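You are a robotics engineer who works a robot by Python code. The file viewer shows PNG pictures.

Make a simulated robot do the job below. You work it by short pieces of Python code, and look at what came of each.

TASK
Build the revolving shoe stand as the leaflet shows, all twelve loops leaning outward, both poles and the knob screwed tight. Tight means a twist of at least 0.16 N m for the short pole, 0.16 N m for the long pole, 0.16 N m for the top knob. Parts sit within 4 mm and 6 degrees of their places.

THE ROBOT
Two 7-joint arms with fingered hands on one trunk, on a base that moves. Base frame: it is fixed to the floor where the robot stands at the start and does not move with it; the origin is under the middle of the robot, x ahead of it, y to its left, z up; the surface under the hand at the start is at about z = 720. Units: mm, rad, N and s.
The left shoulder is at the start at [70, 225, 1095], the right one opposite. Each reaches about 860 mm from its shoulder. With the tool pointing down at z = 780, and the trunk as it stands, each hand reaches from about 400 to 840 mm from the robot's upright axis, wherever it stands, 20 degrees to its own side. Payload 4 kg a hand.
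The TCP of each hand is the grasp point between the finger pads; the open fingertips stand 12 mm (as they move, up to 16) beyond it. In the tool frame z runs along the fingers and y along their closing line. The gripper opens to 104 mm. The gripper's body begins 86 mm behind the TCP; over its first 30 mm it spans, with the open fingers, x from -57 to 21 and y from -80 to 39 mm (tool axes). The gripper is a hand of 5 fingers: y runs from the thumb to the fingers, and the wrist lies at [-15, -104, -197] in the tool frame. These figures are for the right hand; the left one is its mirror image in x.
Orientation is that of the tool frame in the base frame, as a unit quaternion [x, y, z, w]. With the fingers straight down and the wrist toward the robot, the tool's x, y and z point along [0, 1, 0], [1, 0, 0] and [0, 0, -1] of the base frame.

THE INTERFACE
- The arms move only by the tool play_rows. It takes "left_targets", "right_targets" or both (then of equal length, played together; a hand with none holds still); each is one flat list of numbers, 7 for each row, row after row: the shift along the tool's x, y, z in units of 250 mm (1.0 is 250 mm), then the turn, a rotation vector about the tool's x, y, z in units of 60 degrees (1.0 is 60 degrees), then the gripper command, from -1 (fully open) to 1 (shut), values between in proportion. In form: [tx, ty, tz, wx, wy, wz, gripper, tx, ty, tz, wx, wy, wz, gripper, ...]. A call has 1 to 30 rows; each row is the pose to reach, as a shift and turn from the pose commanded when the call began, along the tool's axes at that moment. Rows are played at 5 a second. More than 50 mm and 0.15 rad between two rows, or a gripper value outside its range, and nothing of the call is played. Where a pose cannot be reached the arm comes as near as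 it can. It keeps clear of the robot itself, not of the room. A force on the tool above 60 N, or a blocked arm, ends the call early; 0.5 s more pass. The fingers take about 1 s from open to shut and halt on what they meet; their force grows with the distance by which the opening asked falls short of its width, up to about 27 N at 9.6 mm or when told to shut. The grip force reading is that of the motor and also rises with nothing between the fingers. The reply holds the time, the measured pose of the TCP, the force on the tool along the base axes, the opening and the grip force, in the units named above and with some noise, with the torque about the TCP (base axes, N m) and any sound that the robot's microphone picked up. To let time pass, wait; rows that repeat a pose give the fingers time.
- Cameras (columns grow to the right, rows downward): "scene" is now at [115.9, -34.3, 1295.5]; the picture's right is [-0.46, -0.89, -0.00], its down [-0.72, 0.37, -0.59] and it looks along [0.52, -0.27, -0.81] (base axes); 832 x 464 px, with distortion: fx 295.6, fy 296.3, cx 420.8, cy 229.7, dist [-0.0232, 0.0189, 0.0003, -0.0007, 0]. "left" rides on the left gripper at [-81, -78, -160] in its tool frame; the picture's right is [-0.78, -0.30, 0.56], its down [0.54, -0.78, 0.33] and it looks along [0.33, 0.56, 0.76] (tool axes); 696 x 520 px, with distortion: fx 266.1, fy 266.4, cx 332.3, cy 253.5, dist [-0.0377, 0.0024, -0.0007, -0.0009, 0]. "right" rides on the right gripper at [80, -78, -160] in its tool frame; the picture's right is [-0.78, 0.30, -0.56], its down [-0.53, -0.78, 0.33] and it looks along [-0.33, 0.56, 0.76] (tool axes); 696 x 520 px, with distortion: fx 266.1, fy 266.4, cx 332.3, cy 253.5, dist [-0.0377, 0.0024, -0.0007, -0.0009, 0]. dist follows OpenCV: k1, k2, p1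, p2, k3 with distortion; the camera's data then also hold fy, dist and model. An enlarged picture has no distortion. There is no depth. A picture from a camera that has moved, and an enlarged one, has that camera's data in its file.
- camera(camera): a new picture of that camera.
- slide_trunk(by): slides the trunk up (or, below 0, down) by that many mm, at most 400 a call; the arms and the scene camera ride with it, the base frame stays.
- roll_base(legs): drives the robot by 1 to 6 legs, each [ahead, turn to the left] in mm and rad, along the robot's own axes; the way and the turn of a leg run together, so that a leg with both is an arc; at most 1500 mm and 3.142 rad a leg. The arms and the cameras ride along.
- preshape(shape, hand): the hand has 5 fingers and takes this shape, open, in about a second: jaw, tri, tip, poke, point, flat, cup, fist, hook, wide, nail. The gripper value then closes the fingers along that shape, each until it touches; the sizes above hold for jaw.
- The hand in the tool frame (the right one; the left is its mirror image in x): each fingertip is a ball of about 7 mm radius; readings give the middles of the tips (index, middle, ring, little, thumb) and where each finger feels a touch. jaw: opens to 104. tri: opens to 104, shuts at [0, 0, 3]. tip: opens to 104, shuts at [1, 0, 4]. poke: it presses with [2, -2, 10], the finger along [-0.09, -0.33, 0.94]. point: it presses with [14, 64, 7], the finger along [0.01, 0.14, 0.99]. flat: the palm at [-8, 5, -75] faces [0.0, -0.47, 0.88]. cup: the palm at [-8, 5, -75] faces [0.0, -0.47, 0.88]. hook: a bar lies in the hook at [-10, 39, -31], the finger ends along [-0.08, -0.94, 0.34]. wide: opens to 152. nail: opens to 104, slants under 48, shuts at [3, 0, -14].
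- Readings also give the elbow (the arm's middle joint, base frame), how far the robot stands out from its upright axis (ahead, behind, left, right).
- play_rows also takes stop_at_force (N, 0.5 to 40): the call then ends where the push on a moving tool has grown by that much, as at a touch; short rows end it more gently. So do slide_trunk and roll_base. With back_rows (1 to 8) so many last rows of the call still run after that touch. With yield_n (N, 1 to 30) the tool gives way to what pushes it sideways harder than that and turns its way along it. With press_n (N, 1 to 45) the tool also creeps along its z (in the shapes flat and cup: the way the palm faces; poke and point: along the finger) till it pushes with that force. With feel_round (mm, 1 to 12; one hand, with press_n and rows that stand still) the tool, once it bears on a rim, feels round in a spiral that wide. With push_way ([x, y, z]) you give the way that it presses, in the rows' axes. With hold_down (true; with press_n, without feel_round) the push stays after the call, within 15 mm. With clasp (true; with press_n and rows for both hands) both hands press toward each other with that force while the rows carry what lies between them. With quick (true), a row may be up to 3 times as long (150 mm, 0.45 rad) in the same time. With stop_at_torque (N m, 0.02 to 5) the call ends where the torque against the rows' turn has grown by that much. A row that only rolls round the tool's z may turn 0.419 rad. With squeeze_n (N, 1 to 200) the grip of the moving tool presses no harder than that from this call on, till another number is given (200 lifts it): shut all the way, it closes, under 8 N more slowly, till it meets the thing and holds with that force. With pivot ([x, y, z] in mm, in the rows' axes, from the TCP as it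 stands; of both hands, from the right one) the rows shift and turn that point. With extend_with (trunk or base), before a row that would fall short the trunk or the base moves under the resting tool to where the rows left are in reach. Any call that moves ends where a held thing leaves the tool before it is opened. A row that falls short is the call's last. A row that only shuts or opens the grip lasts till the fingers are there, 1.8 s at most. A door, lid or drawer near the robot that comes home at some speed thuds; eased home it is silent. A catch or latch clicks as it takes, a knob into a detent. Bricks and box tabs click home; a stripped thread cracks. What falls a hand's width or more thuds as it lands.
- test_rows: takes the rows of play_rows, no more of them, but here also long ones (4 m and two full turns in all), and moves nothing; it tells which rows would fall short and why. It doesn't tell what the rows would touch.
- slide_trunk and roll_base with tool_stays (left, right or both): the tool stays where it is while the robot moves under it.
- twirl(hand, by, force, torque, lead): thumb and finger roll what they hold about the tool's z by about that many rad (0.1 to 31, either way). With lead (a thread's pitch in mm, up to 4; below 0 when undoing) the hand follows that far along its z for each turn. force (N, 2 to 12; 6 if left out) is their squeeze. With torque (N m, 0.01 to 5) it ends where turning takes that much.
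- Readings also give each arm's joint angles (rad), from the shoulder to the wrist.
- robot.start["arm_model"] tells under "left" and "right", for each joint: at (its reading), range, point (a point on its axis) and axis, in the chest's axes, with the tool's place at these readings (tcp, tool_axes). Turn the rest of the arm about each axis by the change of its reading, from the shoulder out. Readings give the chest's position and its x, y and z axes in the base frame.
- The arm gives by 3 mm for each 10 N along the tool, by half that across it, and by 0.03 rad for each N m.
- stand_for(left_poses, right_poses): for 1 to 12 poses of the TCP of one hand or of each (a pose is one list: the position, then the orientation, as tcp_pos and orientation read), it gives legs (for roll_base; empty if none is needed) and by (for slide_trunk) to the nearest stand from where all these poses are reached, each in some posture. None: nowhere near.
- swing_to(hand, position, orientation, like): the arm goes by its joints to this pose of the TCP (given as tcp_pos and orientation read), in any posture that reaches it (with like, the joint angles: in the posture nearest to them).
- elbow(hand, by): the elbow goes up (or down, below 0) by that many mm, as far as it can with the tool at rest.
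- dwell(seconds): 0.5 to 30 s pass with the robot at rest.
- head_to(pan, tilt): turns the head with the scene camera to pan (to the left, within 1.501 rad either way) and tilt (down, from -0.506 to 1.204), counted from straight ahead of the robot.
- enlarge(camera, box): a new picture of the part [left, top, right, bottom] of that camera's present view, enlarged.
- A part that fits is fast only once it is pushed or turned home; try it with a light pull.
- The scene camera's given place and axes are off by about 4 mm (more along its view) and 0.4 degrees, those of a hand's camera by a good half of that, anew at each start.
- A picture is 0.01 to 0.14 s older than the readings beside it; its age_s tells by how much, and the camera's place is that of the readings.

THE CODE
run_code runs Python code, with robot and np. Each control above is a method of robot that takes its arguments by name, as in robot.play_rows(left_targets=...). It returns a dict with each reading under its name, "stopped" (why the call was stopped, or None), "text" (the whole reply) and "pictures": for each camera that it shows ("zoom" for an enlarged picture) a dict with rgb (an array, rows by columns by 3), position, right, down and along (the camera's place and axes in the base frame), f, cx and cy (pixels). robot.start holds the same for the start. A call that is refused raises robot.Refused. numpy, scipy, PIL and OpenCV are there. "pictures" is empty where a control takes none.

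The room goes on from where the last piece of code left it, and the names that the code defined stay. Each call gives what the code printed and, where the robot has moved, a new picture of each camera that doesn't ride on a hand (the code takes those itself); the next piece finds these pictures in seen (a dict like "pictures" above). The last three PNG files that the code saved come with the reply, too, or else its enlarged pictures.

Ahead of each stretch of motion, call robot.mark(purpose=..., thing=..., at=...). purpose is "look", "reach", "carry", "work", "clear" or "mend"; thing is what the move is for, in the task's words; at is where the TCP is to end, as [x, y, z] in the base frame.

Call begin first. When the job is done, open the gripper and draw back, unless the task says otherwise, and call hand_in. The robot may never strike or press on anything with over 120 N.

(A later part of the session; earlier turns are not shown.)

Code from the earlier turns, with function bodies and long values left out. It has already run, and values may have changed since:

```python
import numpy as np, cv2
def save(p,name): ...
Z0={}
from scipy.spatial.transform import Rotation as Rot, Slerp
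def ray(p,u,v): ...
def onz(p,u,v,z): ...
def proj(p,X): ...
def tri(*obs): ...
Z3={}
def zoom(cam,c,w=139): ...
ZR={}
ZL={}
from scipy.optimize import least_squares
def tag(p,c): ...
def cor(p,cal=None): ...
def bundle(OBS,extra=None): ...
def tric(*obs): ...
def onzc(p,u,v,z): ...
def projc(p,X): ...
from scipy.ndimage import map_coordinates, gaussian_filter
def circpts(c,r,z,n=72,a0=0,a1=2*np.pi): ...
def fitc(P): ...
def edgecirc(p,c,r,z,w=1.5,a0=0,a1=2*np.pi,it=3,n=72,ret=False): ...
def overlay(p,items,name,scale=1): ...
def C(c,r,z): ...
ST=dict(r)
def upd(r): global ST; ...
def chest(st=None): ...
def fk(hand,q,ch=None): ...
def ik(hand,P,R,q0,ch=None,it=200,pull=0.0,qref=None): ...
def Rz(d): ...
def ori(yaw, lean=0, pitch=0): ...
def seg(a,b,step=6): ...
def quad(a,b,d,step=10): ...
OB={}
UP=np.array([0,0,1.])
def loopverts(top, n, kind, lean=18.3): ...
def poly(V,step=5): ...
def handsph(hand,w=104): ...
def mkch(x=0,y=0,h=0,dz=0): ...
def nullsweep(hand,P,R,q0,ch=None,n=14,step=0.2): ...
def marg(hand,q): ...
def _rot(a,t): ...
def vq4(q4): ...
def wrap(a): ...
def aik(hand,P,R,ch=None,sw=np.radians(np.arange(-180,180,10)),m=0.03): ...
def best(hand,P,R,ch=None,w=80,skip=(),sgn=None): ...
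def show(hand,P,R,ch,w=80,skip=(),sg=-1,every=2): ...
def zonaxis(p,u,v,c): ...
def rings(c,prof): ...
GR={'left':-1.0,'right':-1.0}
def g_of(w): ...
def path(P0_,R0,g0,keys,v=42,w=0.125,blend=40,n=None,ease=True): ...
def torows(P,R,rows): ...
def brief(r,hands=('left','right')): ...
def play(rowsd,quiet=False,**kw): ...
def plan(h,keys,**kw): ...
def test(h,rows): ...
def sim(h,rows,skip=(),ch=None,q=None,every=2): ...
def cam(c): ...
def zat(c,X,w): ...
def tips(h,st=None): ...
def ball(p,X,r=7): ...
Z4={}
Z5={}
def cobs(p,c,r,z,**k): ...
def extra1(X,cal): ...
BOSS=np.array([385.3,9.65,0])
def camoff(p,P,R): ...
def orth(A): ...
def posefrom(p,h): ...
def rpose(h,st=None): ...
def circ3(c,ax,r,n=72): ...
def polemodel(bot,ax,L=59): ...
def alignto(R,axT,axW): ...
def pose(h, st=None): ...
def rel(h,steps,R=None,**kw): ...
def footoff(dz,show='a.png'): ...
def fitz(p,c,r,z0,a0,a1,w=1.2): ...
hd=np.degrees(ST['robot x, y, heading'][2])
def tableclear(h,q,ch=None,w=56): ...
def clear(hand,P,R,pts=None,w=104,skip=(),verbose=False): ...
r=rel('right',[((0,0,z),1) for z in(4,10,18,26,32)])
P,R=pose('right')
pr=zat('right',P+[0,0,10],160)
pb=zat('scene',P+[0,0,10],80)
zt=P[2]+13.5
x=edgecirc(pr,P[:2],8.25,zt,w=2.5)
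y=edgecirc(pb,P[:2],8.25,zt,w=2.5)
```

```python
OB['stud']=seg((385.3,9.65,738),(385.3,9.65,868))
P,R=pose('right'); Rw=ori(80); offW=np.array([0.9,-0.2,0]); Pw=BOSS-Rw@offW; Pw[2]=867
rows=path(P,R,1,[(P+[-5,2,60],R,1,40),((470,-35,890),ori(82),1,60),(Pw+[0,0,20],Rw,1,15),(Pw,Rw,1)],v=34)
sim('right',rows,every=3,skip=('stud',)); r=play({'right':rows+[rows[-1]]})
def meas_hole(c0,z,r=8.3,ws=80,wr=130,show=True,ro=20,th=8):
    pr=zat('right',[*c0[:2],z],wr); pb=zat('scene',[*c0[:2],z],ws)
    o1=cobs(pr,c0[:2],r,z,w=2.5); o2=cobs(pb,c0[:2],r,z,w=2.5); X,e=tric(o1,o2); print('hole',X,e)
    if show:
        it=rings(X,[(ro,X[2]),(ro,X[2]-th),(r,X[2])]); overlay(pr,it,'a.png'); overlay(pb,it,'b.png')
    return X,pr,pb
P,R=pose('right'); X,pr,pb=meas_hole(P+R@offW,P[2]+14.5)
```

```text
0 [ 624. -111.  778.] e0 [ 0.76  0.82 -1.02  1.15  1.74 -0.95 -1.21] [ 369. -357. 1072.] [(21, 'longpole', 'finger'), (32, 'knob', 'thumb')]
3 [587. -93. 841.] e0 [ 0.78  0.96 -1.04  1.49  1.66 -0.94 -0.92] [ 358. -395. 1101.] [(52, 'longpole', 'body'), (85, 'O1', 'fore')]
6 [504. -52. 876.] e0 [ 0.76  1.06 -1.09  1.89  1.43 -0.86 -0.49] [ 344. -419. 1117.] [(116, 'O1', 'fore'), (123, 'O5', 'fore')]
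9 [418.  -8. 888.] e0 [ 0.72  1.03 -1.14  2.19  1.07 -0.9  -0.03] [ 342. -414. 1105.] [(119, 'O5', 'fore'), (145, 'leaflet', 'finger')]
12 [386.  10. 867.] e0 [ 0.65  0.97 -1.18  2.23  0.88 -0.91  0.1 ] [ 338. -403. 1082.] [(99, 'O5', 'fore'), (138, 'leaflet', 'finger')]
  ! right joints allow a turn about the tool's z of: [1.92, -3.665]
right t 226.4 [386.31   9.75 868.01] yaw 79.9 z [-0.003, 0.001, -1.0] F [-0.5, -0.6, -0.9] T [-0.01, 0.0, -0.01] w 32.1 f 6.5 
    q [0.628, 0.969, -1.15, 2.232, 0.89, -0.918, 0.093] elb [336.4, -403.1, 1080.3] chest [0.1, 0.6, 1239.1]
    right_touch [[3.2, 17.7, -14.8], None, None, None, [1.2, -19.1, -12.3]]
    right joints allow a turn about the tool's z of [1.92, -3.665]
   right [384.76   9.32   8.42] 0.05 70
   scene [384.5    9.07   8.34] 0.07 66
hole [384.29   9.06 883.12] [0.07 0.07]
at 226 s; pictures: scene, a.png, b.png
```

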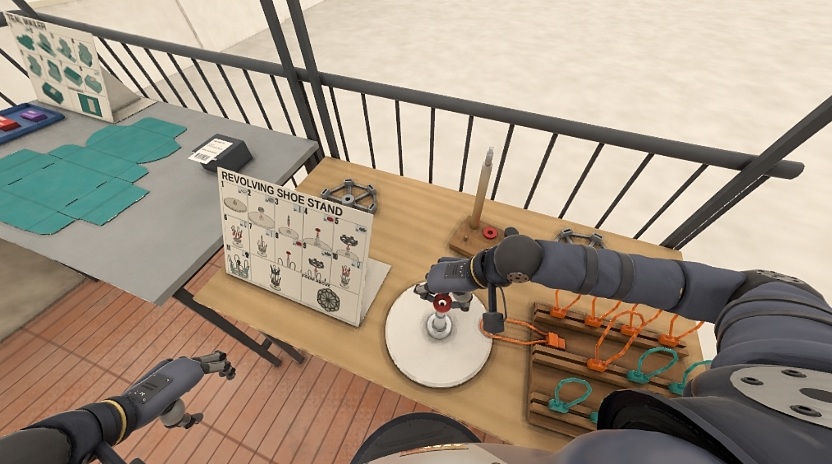

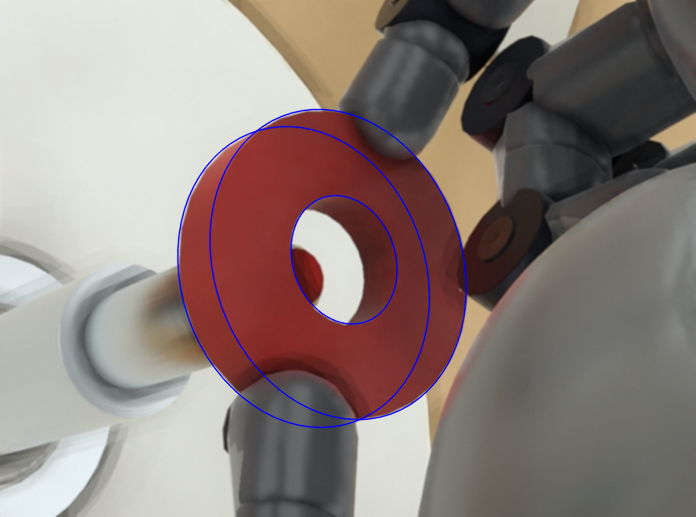

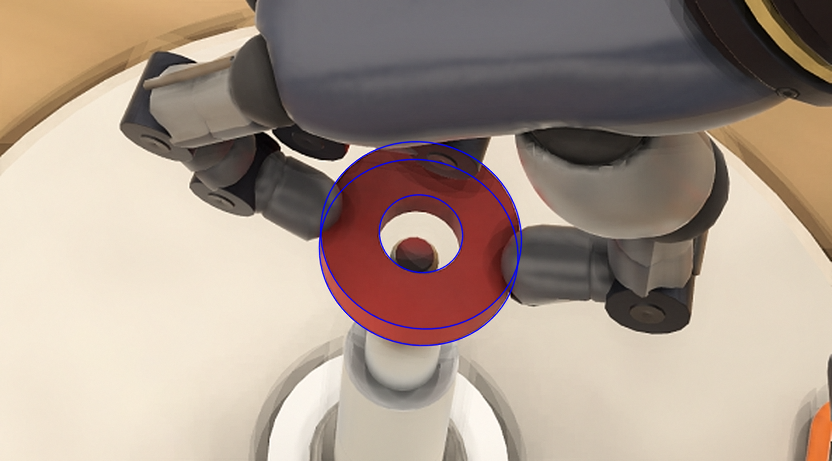

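```python
st=edgecirc(pb,onzc(pb,414,255,868.7)[:2],4.0,868.7,w=0.6,a0=-1.8,a1=1.8); print(st, onzc(pb,414,255,868.7))
d=np.r_[np.array([385.3,9.65])-X[:2],0]; print(d)
r=rel('right',[(d*min(1,z/6)+[0,0,-z],1) for z in(3,6,10,14,18,21,23,25,27,29)],stop_at_force=2.5)
P,R=pose('right'); X,pr,pb=meas_hole(BOSS,P[2]+15)
```

```text
(array([385.77,   9.32,   4.31]), np.float64(0.11456623985560466), 67) [386.09   9.66 868.7 ]
[1.01 0.59 0.  ]
STOPPED: stopped in row 8 (right hand): the force on the tool changed by as much as was asked; the commanded pose now lies on the row's line, as far along as the tool got
  ! right joints allow a turn about the tool's z of: [2.094, -3.665]
  ! stopped in row 8 (right hand): the force on the tool changed by as much as was asked; the commanded pose now lies on the row's line, as far along as the tool got
right t 228.5 [387.02  11.95 847.39] yaw 79.8 z [-0.003, 0.001, -1.0] F [-0.5, 0.9, -0.8] T [0.02, 0.04, -0.02] w 32.1 f 5.6 
    q [0.595, 0.949, -1.168, 2.187, 0.855, -0.878, 0.073] elb [332.6, -400.3, 1072.2] chest [-0.0, 0.7, 1239.0]
    right_touch [[1.5, 18.4, -13.3], None, None, None, [1.6, -18.7, -12.6]]
    right joints allow a turn about the tool's z of [2.094, -3.665]
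   right [384.05  10.78   6.49] 0.36 64
   scene [385.05  10.23   7.77] 0.38 66
hole [384.23  10.43 863.01] [0.52 0.52]
at 229 s; pictures: scene, a.png, b.png
```

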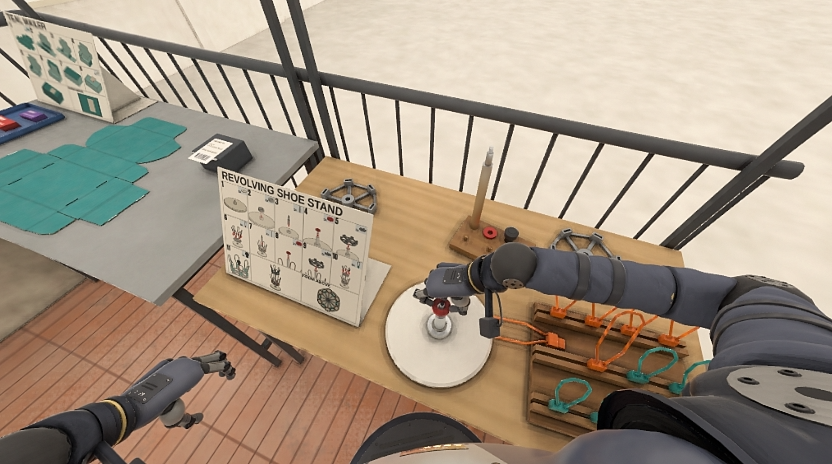

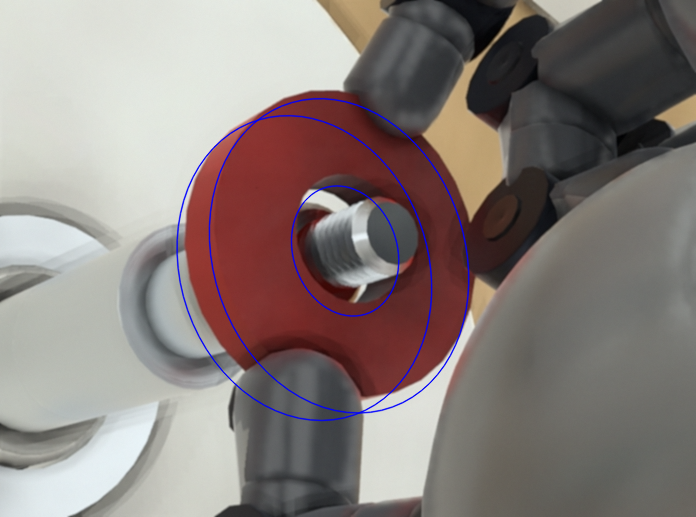

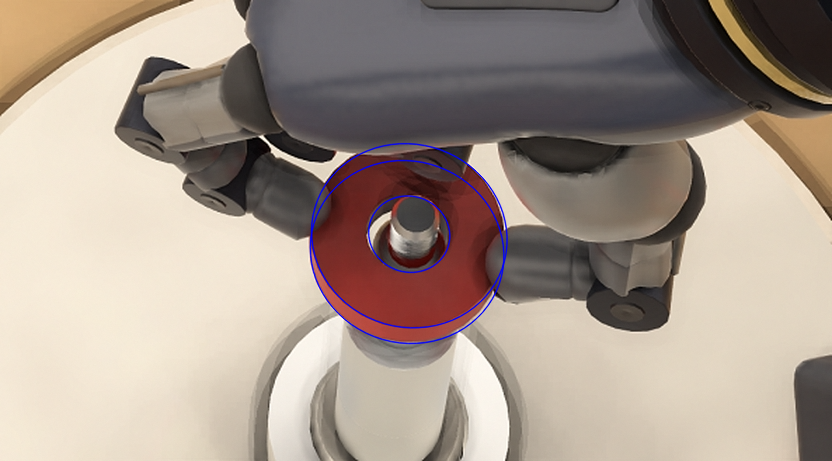

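```python
def imf(p,s=0.8):
    if '_f' not in p: p['_f']=gaussian_filter(p['rgb'].astype(float),(s,s,0))
    return p['_f']
def edges_along(p,X,w=8,feat=None,minc=3):
    """X: polyline (n,3); returns idx, image pts of strongest edge along normals, normals"""
    q=cor(p); uv=proj(q,X); t=np.gradient(uv,axis=0); t/=np.linalg.norm(t,axis=1)[:,None]+1e-9; nr=np.stack([-t[:,1],t[:,0]],1)
    im=imf(p) if feat is None else feat(imf(p)); H,W=im.shape[:2]; ts=np.arange(-w,w+0.01,0.25); out=[]
    for i in range(len(X)):
        s=uv[i]+ts[:,None]*nr[i]
        if s.min()<1 or s[:,0].max()>W-2 or s[:,1].max()>H-2: continue
        v=np.stack([map_coordinates(im[...,j],[s[:,1],s[:,0]],order=1) for j in range(im.shape[2])],1)
        g=np.linalg.norm(np.gradient(v,axis=0),axis=1)*4; j=g.argmax()
        if 0<j<len(ts)-1 and g[j]>minc: out.append((i,*s[j],*nr[i]))
    return np.array(out)
def fitmodel(model,x0,pics,ws=(10,6,3,2),feat=None,prior=None,scale=None):
    x=np.array(x0,float)
    for w in ws:
        E=[]
        for p in pics:
            for k,X in enumerate(model(x,p)):
                e=edges_along(p,X,w,feat)
                if len(e): E.append((p,cor(p),k,e))
        def f(y):
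            r=[]; M={}
            for p,q,k,e in E:
                if id(p) not in M: M[id(p)]=model(y,p)
                uv=np.atleast_2d(proj(q,M[id(p)][k][e[:,0].astype(int)])); r.append(((uv-e[:,1:3])*e[:,3:5]).sum(1))
            if prior: r.append(np.array(prior(y)))
            return np.concatenate(r)
        s=least_squares(f,x,loss='cauchy',f_scale=max(0.7,w/5),x_scale=scale if scale is not None else 1.0); x=s.x
    return x,np.median(np.abs(s.fun)),(np.abs(s.fun)<1).mean()
def wmodel(x,p):
    ax=np.array([x[3],x[4],1]); return [circ3(x[:3],ax,8.35),circ3(x[:3],ax,20)]
for tx in(0,-0.12):
    xw,res,fr=fitmodel(wmodel,[385.5,11,862,tx,0],[pr,pb],scale=[1,1,1,.02,.02]); print(xw[:3],xw[3:].round(3),res,fr)
ax=np.array([xw[3],xw[4],1]); ax/=np.linalg.norm(ax); print('bottom centre',xw[:3]-8*ax)
it=wmodel(xw,None)+[circ3(xw[:3]-8*ax,ax,20),C(BOSS,8,853)]; overlay(pr,it,'a.png'); overlay(pb,it,'b.png')
print(edgecirc(pr,(385.3,9.65),4.0,868.7,w=0.8),edgecirc(pb,(385.3,9.65),4.0,868.7,w=0.8))
```

```text
[383.03  10.9  865.85] [0.01 0.01] 0.38764226899309534 0.8556149732620321
[383.03  10.9  865.86] [0.01 0.01] 0.3905489697597399 0.8457446808510638
bottom centre [382.98  10.82 857.86]
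(array([385.37,  10.06,   4.08]), np.float64(0.24558867714835642), 56) (array([386.27,   9.57,   4.1 ]), np.float64(0.09277671303078794), 69)
at 229 s; pictures: a.png, b.png
```

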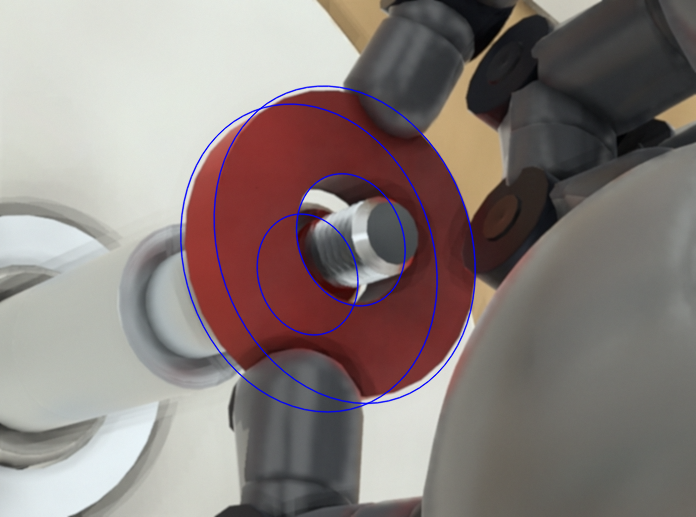

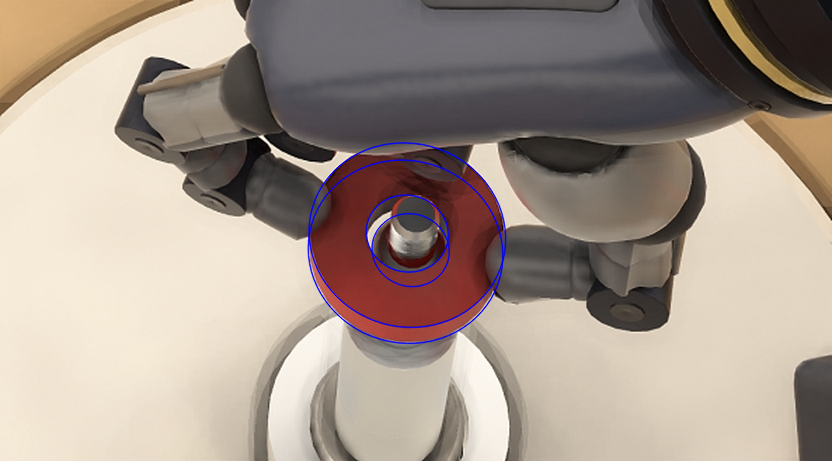

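```python
d=np.array([1.1,-1.2,0])
r=rel('right',[(d*0.6+[0,0,0.7],1),(d+[0,0,0.5],1)]+[(d+[0,0,-z],1) for z in(0.5,2,3.5,5,6.5,8)],stop_at_force=2.5)
P,R=pose('right'); pr=zat('right',[385,10,858],130); pb=zat('scene',[385,10,858],80); save(pr,'a.png'); save(pb,'b.png')
```

```text
! right joints allow a turn about the tool's z of: [2.094, -3.665]
right t 230.6 [388.01  10.1  838.4 ] yaw 79.8 z [-0.003, 0.002, -1.0] F [-0.4, -0.9, -0.9] T [0.01, -0.02, -0.01] w 32.1 f 6.3 
    q [0.583, 0.944, -1.175, 2.164, 0.845, -0.857, 0.061] elb [328.8, -399.9, 1068.2] chest [-0.0, 0.5, 1239.1]
    right_touch [[3.2, 18.2, -14.4], None, None, None, [1.0, -19.3, -12.4]]
    right joints allow a turn about the tool's z of [2.094, -3.665]
at 231 s; pictures: scene, a.png, b.png
```

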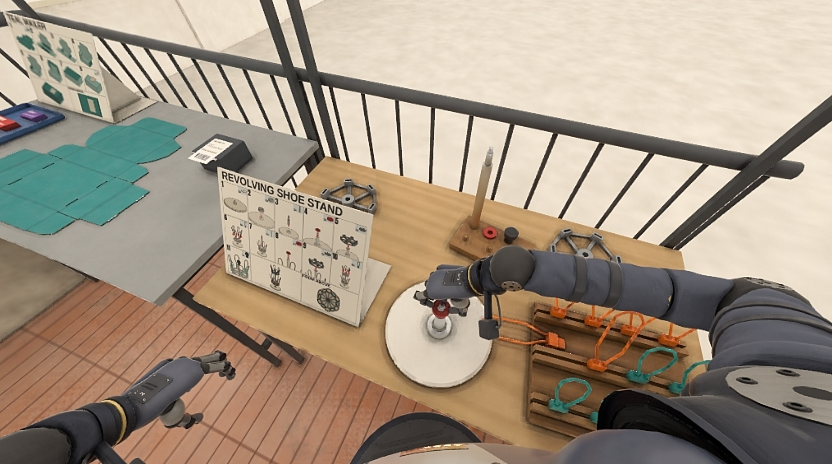

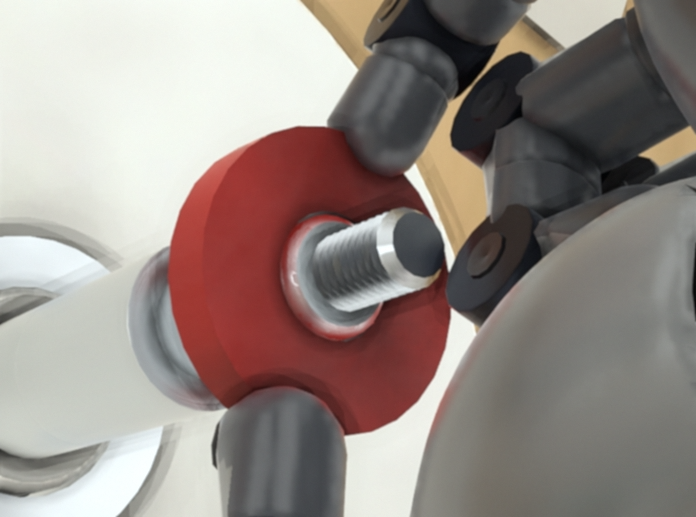

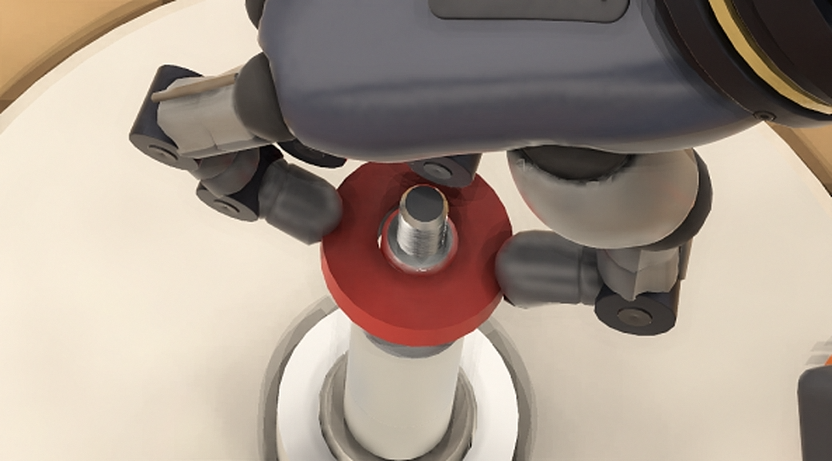

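```python
robot.mark(purpose='clear',thing='washer',at=[386,10,900])
r=rel('right',[((0,0,0),g_of(40)),((0,0,2),g_of(44)),((0,0,10),g_of(46)),((0,0,30),g_of(48)),((0,0,55),g_of(48)),((0,0,68),g_of(48))],squeeze_n=200)
pb=zat('scene',[385,10,830],90); pr=zat('right',[385,10,835],130)
it=polemodel(BOSS+[0,0,758],UP,60)+rings(BOSS,[(20,826),(20,818)]); overlay(pr,it,'a.png'); overlay(pb,it,'b.png')
```

```text
! right joints allow a turn about the tool's z of: [1.396, -3.665]
right t 232.9 [387.    11.24 906.28] yaw 79.9 z [-0.001, 0.002, -1.0] F [-0.3, 0.3, -0.4] T [0.01, 0.02, 0.0] w 48.0 f 0.2 
    q [0.689, 0.981, -1.103, 2.299, 0.962, -1.0, 0.122] elb [344.1, -401.9, 1091.5] chest [-0.0, 0.8, 1239.0]
    right joints allow a turn about the tool's z of [1.396, -3.665]
at 233 s; pictures: scene, a.png, b.png
```

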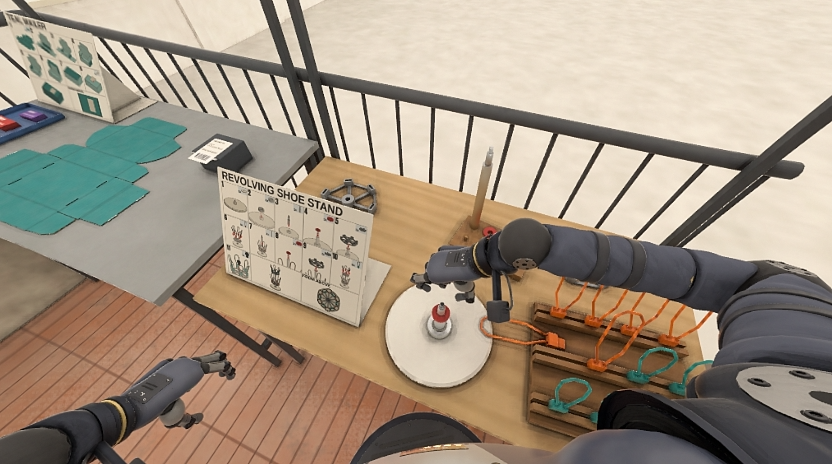

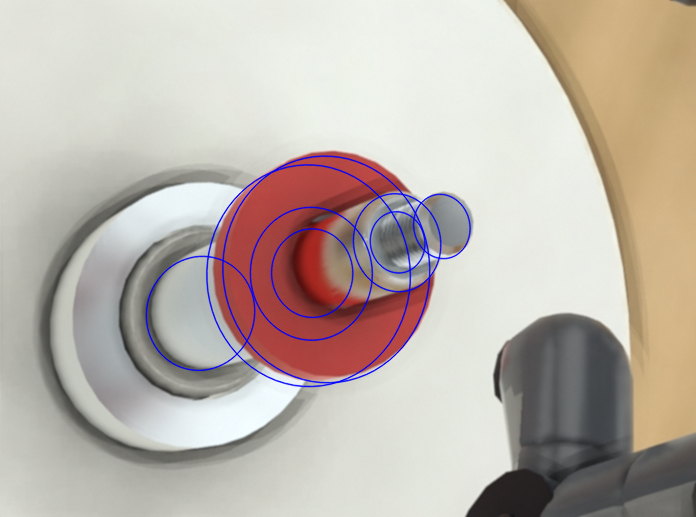

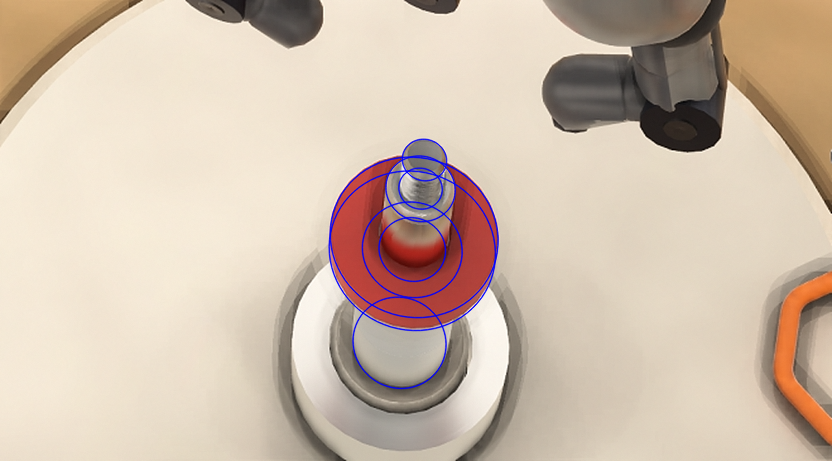

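```python
def dirv(a): return np.array([np.cos(np.radians(a)),np.sin(np.radians(a)),0])
def rectsegs(c,n,a,b,m=10,tr=0.12):
    t=np.cross(UP,n); V=[c+n*b+t*a,c+n*b-t*a,c-n*b-t*a,c-n*b+t*a]
    return [V[i]+np.linspace(tr,1-tr,m)[:,None]*(V[(i+1)%4]-V[i]) for i in range(4)]
def wheelmodel(x,p,ks=range(6),hub=True):
    cx,cy,zt,a,R_,sa,sb,oa,ob,zh=x; out=[]
    for k in ks:
        n=dirv(a+60*k); c=np.array([cx,cy,zt])+n*R_; out+=rectsegs(c,n,sa,sb)+rectsegs(c,n,oa,ob)
    if hub: out+=[C((cx,cy),8.3,zh),C((cx,cy),21,zh)]
    return out
pics=[Z3['wheelR'],Z0['wheelR'],ZL['wheel'],ZR['wheel'],Z4['wheelR']]
xW,res,fr=fitmodel(wheelmodel,[642,-390.3,745,24.5,90,12,3.7,16,7.5,744.3],pics,ws=(7,5,3,2)); print(xW,res,fr)
def spokes(x,zs,hw=5):
    out=[]
    for k in range(6):
        n=dirv(x[3]+60*k); t=np.cross(UP,n); c=np.array([x[0],x[1],zs])
        out+=[seg(c+n*30+t*s*hw,c+n*75+t*s*hw,4) for s in(1,-1)]
    return out
xs,res,fr=fitmodel(lambda y,p:spokes(xW,y[0],y[1]),[729,5],pics,ws=(6,4,2)); print(xs,res,fr)
overlay(ZL['wheel'],wheelmodel(xW,None)+spokes(xW,*xs),'a.png'); overlay(Z3['wheelR'],wheelmodel(xW,None)+spokes(xW,*xs),'b.png')
f=lambda y,p:wheelmodel(np.r_[y[:2],xW[2],y[2],xW[4:]],p)
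xL,res,fr=fitmodel(f,[774.5,344.3,14.3],[Z5['wheelL']],ws=(7,5,3,2)); print(xL,res,fr); overlay(Z5['wheelL'],f(xL,None),'c.png')
```

```text
[ 642.33 -390.57  745.61   24.46   90.32   11.4     3.41   15.49    7.44  744.25] 0.2561515979146534 0.960382030420941
[728.42   4.91] 0.4874444035918887 0.9173553719008265
[774.99 344.18  14.39] 0.24487921569780957 0.9513184584178499
at 233 s; pictures: a.png, b.png, c.png
```

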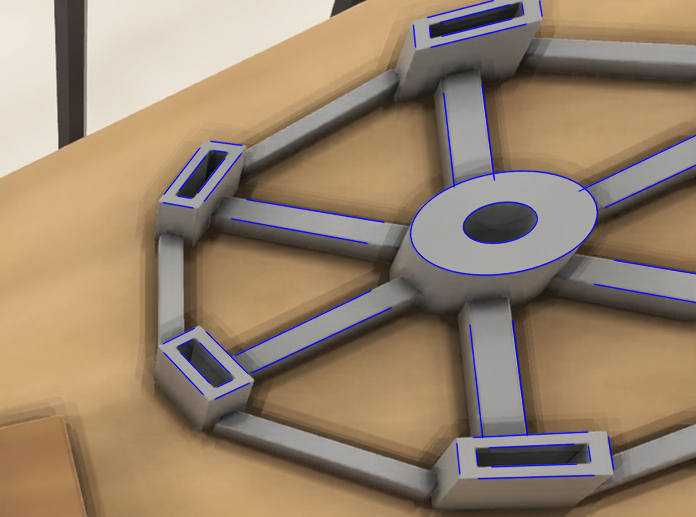

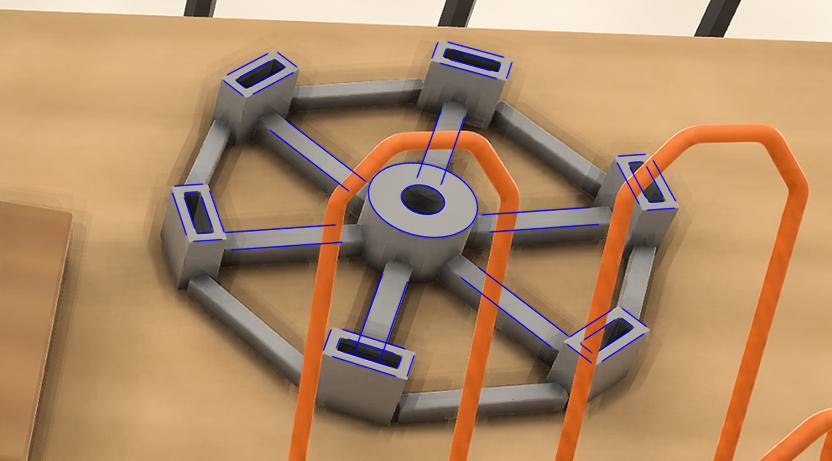

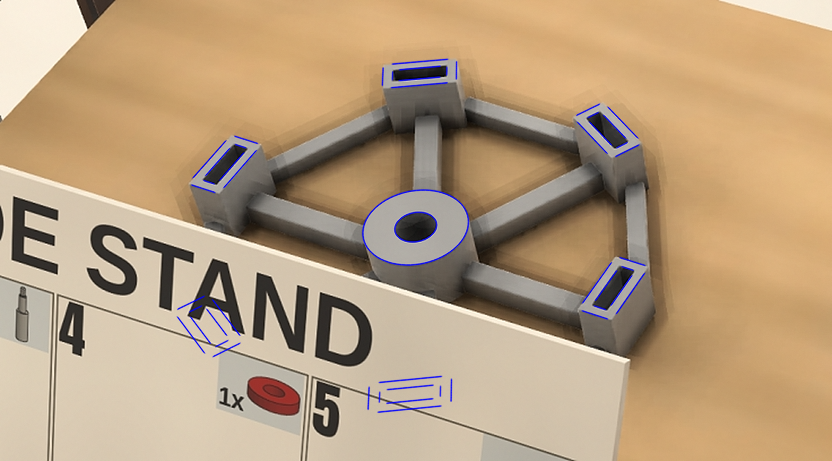

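```python
OB['strut']=quad((553,158,722),(659,568,722),(512.8,168.2,984))
OB['stud']=np.vstack([seg((385.3,9.65,738),(385.3,9.65,868)),circpts(BOSS,18,826,12)])
WL=np.array([775,344.2,742.])
q0=np.array(ST['right_joint angles']); P,R=pose('right')
H=np.array([590,90,905.])
def follow(h,q,rows,chs=None,w=60,skip=()):
    worst=(999,); mm=9
    for i,(p,r,g) in enumerate(rows):
        q,e,er,pts=ik(h,p,r,q,None if chs is None else (chs[i] if isinstance(chs,list) else chs))
        if e>1: return q,('unreach',i),0,pts
        c=clear(h,p,r,pts,w,skip)[0]; worst=min(worst,c+(i,)); mm=min(mm,marg(h,q))
    return q,worst,round(mm,2),pts
for hh in(58,64,70):
  for dz in(60,90,120):
    for yaw in(50,62,74):
        q,w1,m1,_=follow('right',q0,path(P,R,0,[(H,ori(yaw),0)]),skip=('stud',))
        n=12; chs=[mkch(h=hd+(hh-hd)*(i+1)/n,dz=145) for i in range(n)]+[mkch(h=hh,dz=145+(dz-145)*(i+1)/4) for i in range(4)]
        q,w2,m2,_=follow('right',q,[(H,ori(yaw),0)]*16,chs)
        q,w3,m3,pts=follow('right',q,path(H,ori(yaw),0,[((740,280,850),None,0,60),(WL+[0,0,50],None,0,20),(WL,None,0)]),mkch(h=hh,dz=dz))
        if w3[0]!='unreach': print(hh,dz,yaw,w2,w3,m3,q,pts[3].round())
```

```text
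58 60 50 (82, 'strut', 'finger', 0) (26, 'strut', 'fore', 11) 0.32 [ 0.9   0.58 -0.51  0.62  0.82 -0.8  -0.1 ] [496.  45. 993.]
58 60 62 (74, 'strut', 'finger', 0) (25, 'leaflet', 'fore', 11) 0.38 [ 0.98  0.56 -0.5   0.44  1.05 -0.81 -0.53] [ 499.   61. 1009.]
58 90 50 (82, 'strut', 'finger', 0) (17, 'leaflet', 'fore', 11) 0.34 [ 0.94  0.53 -0.56  0.45  0.9  -0.69 -0.2 ] [ 491.   63. 1026.]
64 60 74 (67, 'strut', 'finger', 0) (36, 'leaflet', 'fore', 11) 0.41 [ 0.94  0.73 -0.62  0.44  1.42 -0.86 -0.84] [ 516.   64. 1018.]
64 120 50 (82, 'strut', 'finger', 0) (20, 'leaflet', 'fore', 11) 0.34 [ 0.8   0.64 -0.48  0.5   0.95 -0.65 -0.2 ] [ 494.   66. 1039.]
at 233 s; pictures: none, as the robot has not moved
```

```python
for H in(np.array([590,90,905.]),np.array([640,150,890.])):
 for hh in(64,72,78):
  for dz in(70,145):
    for yaw in(50,66):
        q,w1,m1,_=follow('right',q0,path(P,R,0,[(H,ori(yaw),0)]),skip=('stud',))
        n=24; chs=[mkch(h=hd+(hh-hd)*(i+1)/n,dz=145) for i in range(n)]+[mkch(h=hh,dz=145+(dz-145)*(i+1)/4) for i in range(4)]
        q,w2,m2,_=follow('right',q,[(H,ori(yaw),0)]*28,chs); q2=q
        q,w3,m3,pts=follow('right',q,path(H,ori(yaw),0,[((740,280,850),None,0,60),(WL+[0,0,50],None,0,20),(WL,None,0)]),mkch(h=hh,dz=dz))
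        print(H[0],hh,dz,yaw,w1[:2],w2,q2,w3,m3,q,pts[3].round())
```

```text
590.0 64 70 50 (51, 'strut') (82, 'strut', 'finger', 0) [ 0.32  2.17 -1.04  2.26  0.59 -0.31  1.47] ('unreach', 7) 0 [-1.12  2.54 -0.21  1.28  1.31  0.19  1.49] [ 515.  106. 1264.]
590.0 64 70 66 (45, 'strut') (72, 'strut', 'finger', 0) [ 0.22  2.2  -1.03  2.17  1.07 -0.02  0.78] ('unreach', 7) 0 [-1.12  2.3   0.07  1.19  0.42  0.25  1.86] [ 544.   43. 1242.]
590.0 64 145 50 (51, 'strut') (82, 'strut', 'finger', 0) [ 0.45  1.93 -1.26  2.17  0.32 -0.41  1.56] (20, 'leaflet', 'fore', 11) 0.1 [ 0.94  0.54 -0.62  0.14  1.25 -0.52 -0.51] [ 484.  112. 1084.]
590.0 64 145 66 (45, 'strut') (72, 'strut', 'finger', 0) [ 0.57  1.93 -1.35  2.09  0.78 -0.19  0.85] ('unreach', 10) 0 [ 0.88  0.64 -0.77  0.31  1.58 -0.66 -0.81] [ 497.   80. 1078.]
590.0 72 70 50 (51, 'strut') (82, 'strut', 'finger', 0) [ 0.47  2.3  -1.36  2.28  0.26 -0.21  1.76] ('unreach', 8) 0 [-1.12  2.19  0.    1.21 -0.05  0.08  2.57] [ 547.   87. 1230.]
590.0 72 70 66 (45, 'strut') (72, 'strut', 'finger', 0) [ 0.44  2.3  -1.37  2.18  0.77  0.06  1.02] ('unreach', 8) 0 [-1.12  2.17 -0.02  1.13  0.65  0.25  1.64] [ 549.   79. 1227.]
590.0 72 145 50 (51, 'strut') (82, 'strut', 'finger', 0) [ 0.67  2.08 -1.61  2.19  0.07 -0.34  1.79] (32, 'leaflet', 'fore', 11) 0.36 [ 0.62  0.82 -0.54  0.58  1.15 -0.56 -0.16] [ 505.   66. 1060.]
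590.0 72 145 66 (45, 'strut') (72, 'strut', 'finger', 0) [ 0.81  2.09 -1.69  2.1   0.63 -0.1   0.96] ('unreach', 7) 0 [-1.12  2.03  0.06  1.27  0.84  0.13  1.29] [ 560.   40. 1286.]
590.0 78 70 50 (51, 'strut') (82, 'strut', 'finger', 0) [ 0.6   2.4  -1.58  2.27  0.08 -0.16  1.88] ('unreach', 9) 0 [-1.12  2.03  0.    1.18 -0.1   0.06  2.56] [ 553.   98. 1211.]
590.0 78 70 66 (45, 'strut') (72, 'strut', 'finger', 0) [ 0.57  2.39 -1.58  2.17  0.67  0.12  1.07] ('unreach', 9) 0 [-1.12  1.96  0.06  1.12  0.3   0.22  1.85] [ 558.   79. 1202.]
590.0 78 145 50 (51, 'strut') (82, 'strut', 'finger', 0) [ 0.83  2.2  -1.83  2.19 -0.05 -0.29  1.87] ('unreach', 7) 0 [-1.12  1.94  0.01  1.27 -0.63 -0.03  2.97] [ 559.   72. 1274.]
590.0 78 145 66 (45, 'strut') (72, 'strut', 'finger', 0) [ 0.91  2.22 -1.87  2.09  0.59 -0.03  0.97] ('unreach', 7) 0 [-1.12  1.89  0.04  1.19  0.67  0.18  1.41] [ 562.   56. 1267.]
640.0 64 70 50 (28, 'strut') (46, 'leaflet', 'cam', 0) [ 0.29  1.91 -0.83  2.03  1.   -0.48  1.  ] (39, 'strut', 'fore', 9) 0.53 [ 0.76  0.76 -0.54  0.75  0.92 -0.77 -0.01] [510.  33. 998.]
640.0 64 70 66 (24, 'strut') (63, 'leaflet', 'cam', 0) [ 0.42  1.88 -0.93  1.94  1.52 -0.38  0.23] (42, 'leaflet', 'fore', 9) 0.53 [ 0.87  0.76 -0.66  0.56  1.33 -0.77 -0.57] [ 516.   49. 1017.]
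640.0 64 145 50 (28, 'strut') (46, 'leaflet', 'cam', 0) [ 0.3   1.73 -0.95  1.94  0.71 -0.47  1.17] (20, 'leaflet', 'fore', 9) 0.1 [ 0.95  0.55 -0.67  0.14  1.29 -0.52 -0.5 ] [ 484.  112. 1084.]
640.0 64 145 66 (24, 'strut') (63, 'leaflet', 'cam', 0) [ 0.39  1.73 -1.03  1.85  1.22 -0.29  0.42] ('unreach', 8) 0 [ 0.89  0.65 -0.81  0.31  1.62 -0.66 -0.81] [ 497.   80. 1079.]
640.0 72 70 50 (28, 'strut') (46, 'leaflet', 'cam', 0) [ 0.27  2.13 -1.08  2.06  0.62 -0.23  1.5 ] ('unreach', 6) 0 [-1.12  2.19  0.    1.21 -0.05  0.08  2.57] [ 547.   87. 1230.]
640.0 72 70 66 (24, 'strut') (63, 'leaflet', 'cam', 0) [ 0.03  2.2  -1.02  1.97  1.21  0.14  0.76] ('unreach', 6) 0 [-1.12  2.12  0.06  1.14  0.36  0.23  1.85] [ 554.   66. 1222.]
640.0 72 145 50 (28, 'strut') (46, 'leaflet', 'cam', 0) [ 0.45  1.9  -1.29  1.98  0.38 -0.32  1.59] (34, 'leaflet', 'fore', 9) 0.54 [ 0.63  0.83 -0.59  0.58  1.19 -0.55 -0.15] [ 507.   65. 1063.]
640.0 72 145 66 (24, 'strut') (63, 'leaflet', 'cam', 0) [ 0.5   1.9  -1.35  1.89  1.02 -0.09  0.71] ('unreach', 5) 0 [-1.12  2.08 -0.02  1.17  1.48  0.17  0.73] [ 557.   54. 1292.]
640.0 78 70 50 (28, 'strut') (46, 'leaflet', 'cam', 0) [ 0.42  2.21 -1.34  2.07  0.36 -0.17  1.74] ('unreach', 7) 0 [-1.12  2.03  0.    1.18 -0.1   0.06  2.56] [ 553.   98. 1211.]
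640.0 78 70 66 (24, 'strut') (63, 'leaflet', 'cam', 0) [ 0.28  2.22 -1.32  1.98  1.    0.15  0.92] ('unreach', 7) 0 [-1.12  1.96  0.06  1.12  0.31  0.22  1.84] [ 558.   79. 1202.]
640.0 78 145 50 (28, 'strut') (46, 'leaflet', 'cam', 0) [ 0.65  2.01 -1.58  1.99  0.18 -0.27  1.78] (35, 'leaflet', 'fore', 9) 0.57 [ 0.39  0.93 -0.34  0.69  1.16 -0.56 -0.12] [ 508.   60. 1059.]
640.0 78 145 66 (24, 'strut') (63, 'leaflet', 'cam', 0) [ 0.71  2.01 -1.63  1.89  0.93 -0.02  0.78] ('unreach', 5) 0 [-1.12  1.88  0.05  1.19  0.57  0.18  1.51] [ 562.   55. 1266.]
at 233 s; pictures: none, as the robot has not moved
```

```python
for H in(np.array([650,140,830.]),np.array([670,170,800.])):
  for yaw in(62,74):
    q1,w1,m1,pts=follow('right',q0,path(P,R,0,[((480,20,905),None,0,60),(H,ori(yaw),0)]),skip=('stud',))
    print('H',H,yaw,w1,q1,pts[3].round())
    opts=[q1]+[q for q,p,t in aik('right',H,ori(yaw),mkch(h=hd,dz=145)) if q[5]<0 and round(t) in(140,160)]
    for qs in opts:
      for hh,dz in((64,70),(68,90)):
        n=24; chs=[mkch(h=hd+(hh-hd)*(i+1)/n,dz=145) for i in range(n)]+[mkch(h=hh,dz=145+(dz-145)*(i+1)/4) for i in range(4)]
        q,w2,m2,p2=follow('right',qs,[(H,ori(yaw),0)]*28,chs); q2=q
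        q,w3,m3,pts=follow('right',q,path(H,ori(yaw),0,[((750,290,805),None,0,60),(WL+[0,0,45],None,0,20),(WL,None,0)]),mkch(h=hh,dz=dz))
        print('   ',qs[:3],hh,dz,w2,q2[:4],p2[3].round(),w3,m3,q[:4],pts[3].round())
```

```text
H [650. 140. 830.] 62 (40, 'leaflet', 'cam', 9) [ 0.97  0.33 -1.11  1.06  1.09 -0.85 -0.2 ] [ 417. -196. 1066.]
    [ 0.97  0.33 -1.11] 64 70 (40, 'leaflet', 'cam', 0) [ 0.21  1.81 -0.89  1.87] [ 524. -179. 1228.] (28, 'leaflet', 'cam', 1) 0.59 [ 0.83  0.76 -0.59  0.62] [ 514.   43. 1010.]
    [ 0.97  0.33 -1.11] 68 90 (40, 'leaflet', 'cam', 0) [ 0.18  1.86 -1.03  1.86] [ 531. -143. 1263.] ('unreach', 5) 0 [-1.12  2.18  0.02  1.28] [ 553.   44. 1248.]
    [ 0.82  0.21 -0.74] 64 70 (40, 'leaflet', 'cam', 0) [-0.84  1.2   0.63  1.87] [ 482. -235. 1079.] ('unreach', 5) 0 [-1.12  2.2   0.17  1.29] [ 552.   16. 1233.]
    [ 0.82  0.21 -0.74] 68 90 (40, 'leaflet', 'cam', 0) [-0.97  1.11  0.72  1.86] [ 475. -228. 1095.] ('unreach', 5) 0 [-1.12  2.09  0.16  1.3 ] [ 558.   20. 1239.]
    [ 0.72  0.07 -0.42] 64 70 (40, 'O1', 'upper', 27) [-0.28  0.74  0.61  1.87] [ 419. -182.  934.] (19, 'strut', 'fore', 9) 0.59 [ 0.77  0.62 -0.08  0.62] [492.  62. 984.]
    [ 0.72  0.07 -0.42] 68 90 (40, 'leaflet', 'cam', 0) [-0.41  0.69  0.71  1.86] [ 408. -179.  953.] (18, 'strut', 'fore', 9) 0.6 [ 0.67  0.68 -0.01  0.64] [492.  66. 995.]
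H [650. 140. 830.] 74 (46, 'strut', 'finger', 5) [ 1.    0.31 -1.1   0.94  1.31 -0.89 -0.57] [ 422. -185. 1073.]
    [ 1.    0.31 -1.1 ] 64 70 (62, 'longpole', 'fore', 15) [ 0.34  1.77 -0.98  1.79] [ 523. -185. 1216.] (32, 'leaflet', 'fore', 9) 0.33 [ 0.97  0.71 -0.69  0.37] [ 514.   74. 1030.]
    [ 1.    0.31 -1.1 ] 68 90 (62, 'longpole', 'fore', 14) [ 0.36  1.82 -1.15  1.78] [ 529. -155. 1249.] (31, 'leaflet', 'fore', 9) 0.36 [ 0.85  0.77 -0.52  0.39] [ 514.   78. 1036.]
    [ 0.87  0.19 -0.73] 64 70 (63, 'leaflet', 'cam', 0) [-0.81  1.21  0.62  1.79] [ 485. -231. 1080.] ('unreach', 4) 0 [-1.12  2.05  0.29  1.3 ] [ 559.  -29. 1215.]
    [ 0.87  0.19 -0.73] 68 90 (63, 'leaflet', 'cam', 0) [-0.94  1.12  0.72  1.78] [ 478. -224. 1094.] ('unreach', 4) 0 [-1.12  1.93  0.28  1.3 ] [ 563.  -25. 1220.]
    [ 0.78  0.07 -0.4 ] 64 70 (39, 'O1', 'upper', 27) [-0.25  0.76  0.61  1.79] [ 427. -177.  938.] (15, 'leaflet', 'fore', 9) 0.33 [ 0.92  0.61 -0.08  0.37] [ 502.   86. 1016.]
    [ 0.78  0.07 -0.4 ] 68 90 (54, 'O1', 'upper', 27) [-0.38  0.71  0.73  1.78] [ 417. -173.  955.] (15, 'leaflet', 'fore', 9) 0.36 [ 0.82  0.68 -0.01  0.39] [ 502.   90. 1023.]
H [670. 170. 800.] 62 (24, 'strut', 'cam', 10) [ 1.    0.16 -1.1   0.72  1.17 -0.76 -0.39] [ 414. -136. 1069.]
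    [ 1.    0.16 -1.1 ] 64 70 (24, 'strut', 'cam', 0) [ 0.32  1.61 -0.9   1.72] [ 535. -170. 1167.] (22, 'strut', 'cam', 0) 0.59 [ 0.86  0.79 -0.74  0.62] [ 519.   40. 1019.]
    [ 1.    0.16 -1.1 ] 68 90 (24, 'strut', 'cam', 0) [ 0.16  1.69 -0.91  1.71] [ 543. -135. 1211.] (22, 'strut', 'cam', 0) 0.6 [ 0.74  0.84 -0.61  0.64] [ 518.   45. 1027.]
    [ 0.92  0.08 -0.78] 64 70 (24, 'strut', 'cam', 0) [-0.78  1.45  0.34  1.72] [ 524. -189. 1128.] ('unreach', 3) 0 [-1.12  2.12  0.19  1.33] [ 557.   -7. 1224.]
    [ 0.92  0.08 -0.78] 68 90 (24, 'strut', 'cam', 0) [-0.96  1.33  0.51  1.71] [ 516. -184. 1131.] ('unreach', 3) 0 [-1.12  2.01  0.18  1.33] [ 562.   -3. 1229.]
    [ 0.85 -0.02 -0.45] 64 70 (24, 'strut', 'cam', 0) [-0.2   0.81  0.43  1.72] [ 441. -167.  944.] (22, 'strut', 'cam', 0) 0.59 [ 0.77  0.63 -0.12  0.62] [494.  60. 986.]
    [ 0.85 -0.02 -0.45] 68 90 (24, 'strut', 'cam', 0) [-0.34  0.78  0.54  1.71] [ 434. -165.  965.] (21, 'strut', 'fore', 8) 0.6 [ 0.67  0.69 -0.06  0.64] [494.  63. 997.]
H [670. 170. 800.] 74 (39, 'strut', 'finger', 5) [ 1.05  0.09 -1.06  0.53  1.4  -0.83 -0.83] [ 416. -113. 1082.]
    [ 1.05  0.09 -1.06] 64 70 (47, 'strut', 'cam', 0) [ 0.32  1.6  -0.88  1.64] [ 536. -168. 1163.] (32, 'leaflet', 'fore', 8) 0.33 [ 0.97  0.71 -0.72  0.37] [ 515.   73. 1031.]
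    [ 1.05  0.09 -1.06] 68 90 (47, 'strut', 'cam', 0) [ 0.15  1.68 -0.9   1.63] [ 544. -135. 1207.] (33, 'leaflet', 'fore', 8) 0.36 [ 0.86  0.78 -0.6   0.39] [ 515.   77. 1039.]
    [ 0.99  0.03 -0.77] 64 70 (47, 'strut', 'cam', 0) [-0.42  1.69 -0.25  1.64] [ 542. -151. 1189.] ('unreach', 3) 0 [-1.12  2.05  0.28  1.31] [ 559.  -30. 1215.]
    [ 0.99  0.03 -0.77] 68 90 (47, 'strut', 'cam', 0) [-0.98  1.36  0.52  1.63] [ 522. -177. 1138.] ('unreach', 3) 0 [-1.12  1.93  0.27  1.31] [ 563.  -25. 1220.]
    [ 0.95 -0.04 -0.43] 64 70 (43, 'O1', 'upper', 27) [-0.18  0.85  0.42  1.64] [ 451. -164.  952.] (17, 'leaflet', 'fore', 8) 0.33 [ 0.92  0.62 -0.14  0.37] [ 503.   84. 1017.]
    [ 0.95 -0.04 -0.43] 68 90 (47, 'strut', 'cam', 0) [-0.32  0.82  0.54  1.63] [ 445. -161.  972.] (17, 'leaflet', 'fore', 8) 0.36 [ 0.82  0.69 -0.08  0.39] [ 504.   88. 1025.]
at 233 s; pictures: none, as the robot has not moved
```

```python
robot.mark(purpose='look',thing='room for the base turn',at=[387,11,906])
r=upd(robot.head_to(pan=1.5,tilt=0.6))
PB=cam('scene'); 
el=np.array(ST['left_elbow']); arc=np.array([Rz(a)@(el*[1.1,1.1,1]) for a in range(0,50,4)])
overlay(PB,[arc,arc*[1,1,0]],'a.png')
```

```text
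at 235 s; pictures: scene, a.png
```

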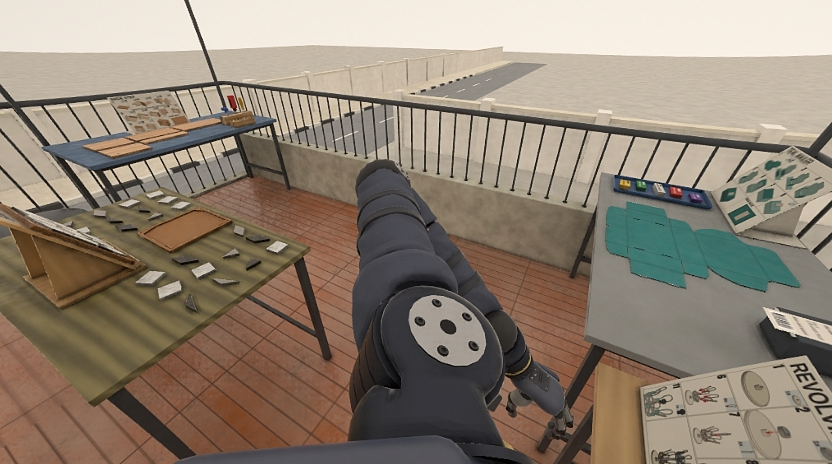

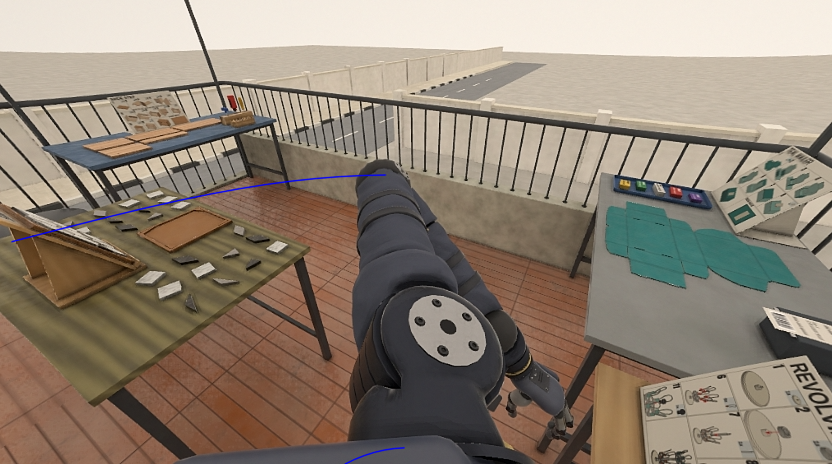

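```python
for z in(700,760): print(z,[onzc(PB,u,v,z).round() for u,v in[(95,404),(312,246),(58,308),(143,270)]],'legs',onzc(PB,328,358,0).round())
ql=np.array(ST['left_joint angles'])
for hh,dz in((18,145),(40,145),(64,145),(64,70)):
    p_,r_,pts,_=fk('left',ql,mkch(h=hh,dz=dz)); S=handsph('left',56); X=S[:,:3]@r_.T+p_
    print(hh,dz,p_.round(),pts[3].round(),pts[5].round(),'min x',(X[:,0]-S[:,3]).min().round(),'min z',(X[:,2]-S[:,3]).min().round())
# joint-linear swing to the halfway pose
H=np.array([668,168,803.]); RH=ori(68)
qs=[q for q,p,t in aik('right',H,RH) if q[5]<0 and round(t)==160][0]; print(qs)
q0=np.array(ST['right_joint angles'])
for t in np.linspace(0,1,11):
    p_,r_,pts,_=fk('right',q0+(qs-q0)*t); print(p_.round(),pts[3].round(),clear('right',p_,r_,pts,60))
```

```text
700 [array([-835.,  261.,  700.]), array([-666.,  961.,  700.]), array([-1289.,   458.,   700.]), array([-1214.,   665.,   700.])] legs [-679.  878.    0.]
760 [array([-768.,  248.,  760.]), array([-612.,  894.,  760.]), array([-1186.,   430.,   760.]), array([-1117.,   621.,   760.])] legs [-679.  878.    0.]
18 145 [174. 406. 849.] [-147.  534. 1244.] [  74.  440. 1046.] min x 26.0 min z 837.0
40 145 [ 10. 442. 849.] [-336.  440. 1244.] [ -96.  436. 1046.] min x -144.0 min z 837.0
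64 145 [-171.  407.  849.] [-486.  265. 1244.] [-265.  359. 1046.] min x -313.0 min z 837.0
64 70 [-171.  407.  774.] [-486.  265. 1169.] [-265.  359.  971.] min x -313.0 min z 762.0
[ 0.87 -0.01 -0.43  0.68  0.74 -0.99 -0.74]
[388.  11. 906.] [ 344. -402. 1092.] [(38, 'stud', 'thumb'), (113, 'O5', 'fore'), (124, 'leaflet', 'finger')]
[453.  34. 907.] [ 356. -376. 1076.] [(58, 'stud', 'thumb'), (86, 'leaflet', 'finger'), (86, 'strut', 'finger')]
[514.  53. 911.] [ 367. -349. 1063.] [(56, 'strut', 'finger'), (61, 'leaflet', 'finger'), (75, 'O5', 'upper')]
[568.  68. 915.] [ 376. -320. 1052.] [(62, 'strut', 'finger'), (64, 'O5', 'upper'), (69, 'leaflet', 'finger')]
[615.  79. 915.] [ 383. -290. 1043.] [(62, 'O5', 'upper'), (92, 'leaflet', 'body'), (92, 'strut', 'body')]
[653.  89. 911.] [ 389. -259. 1037.] [(71, 'O5', 'upper'), (86, 'longpole', 'body'), (88, 'O1', 'upper')]
[680.  98. 901.] [ 392. -227. 1033.] [(73, 'longpole', 'wrist'), (88, 'O1', 'upper'), (88, 'O5', 'upper')]
[697. 110. 884.] [ 393. -195. 1031.] [(66, 'longpole', 'fore'), (88, 'leaflet', 'cam'), (88, 'strut', 'cam')]
[701. 125. 861.] [ 392. -163. 1032.] [(64, 'longpole', 'fore'), (77, 'leaflet', 'cam'), (77, 'strut', 'cam')]
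[692. 144. 833.] [ 389. -131. 1035.] [(61, 'leaflet', 'cam'), (61, 'strut', 'cam'), (76, 'longpole', 'fore')]
[668. 168. 803.] [ 383. -100. 1040.] [(36, 'strut', 'cam'), (38, 'leaflet', 'cam'), (99, 'longpole', 'fore')]
at 235 s; pictures: none, as the robot has not moved
```

```python
r=upd(robot.head_to(pan=-0.42,tilt=0.95))
robot.mark(purpose='reach',thing='lower wheel',at=[775,344,742])
r=upd(robot.preshape(shape='tri',hand='right')); GR['right']=-1
r=upd(robot.swing_to(hand='right',position=H.tolist(),orientation=Rot.from_matrix(RH).as_quat().tolist(),like=qs.tolist())); brief(r,['right'])
```

```text
right t 241.4 [667.91 167.58 802.03] yaw 67.8 z [0.003, -0.003, -1.0] F [0.9, 1.0, -0.4] T [-0.01, -0.03, 0.0] w 101.1 f 0.1 
    q [0.869, 0.002, -0.464, 0.686, 0.757, -0.981, -0.723] elb [384.2, -104.2, 1039.1] chest [0.1, 1.1, 1239.5]
at 241 s; pictures: scene
```

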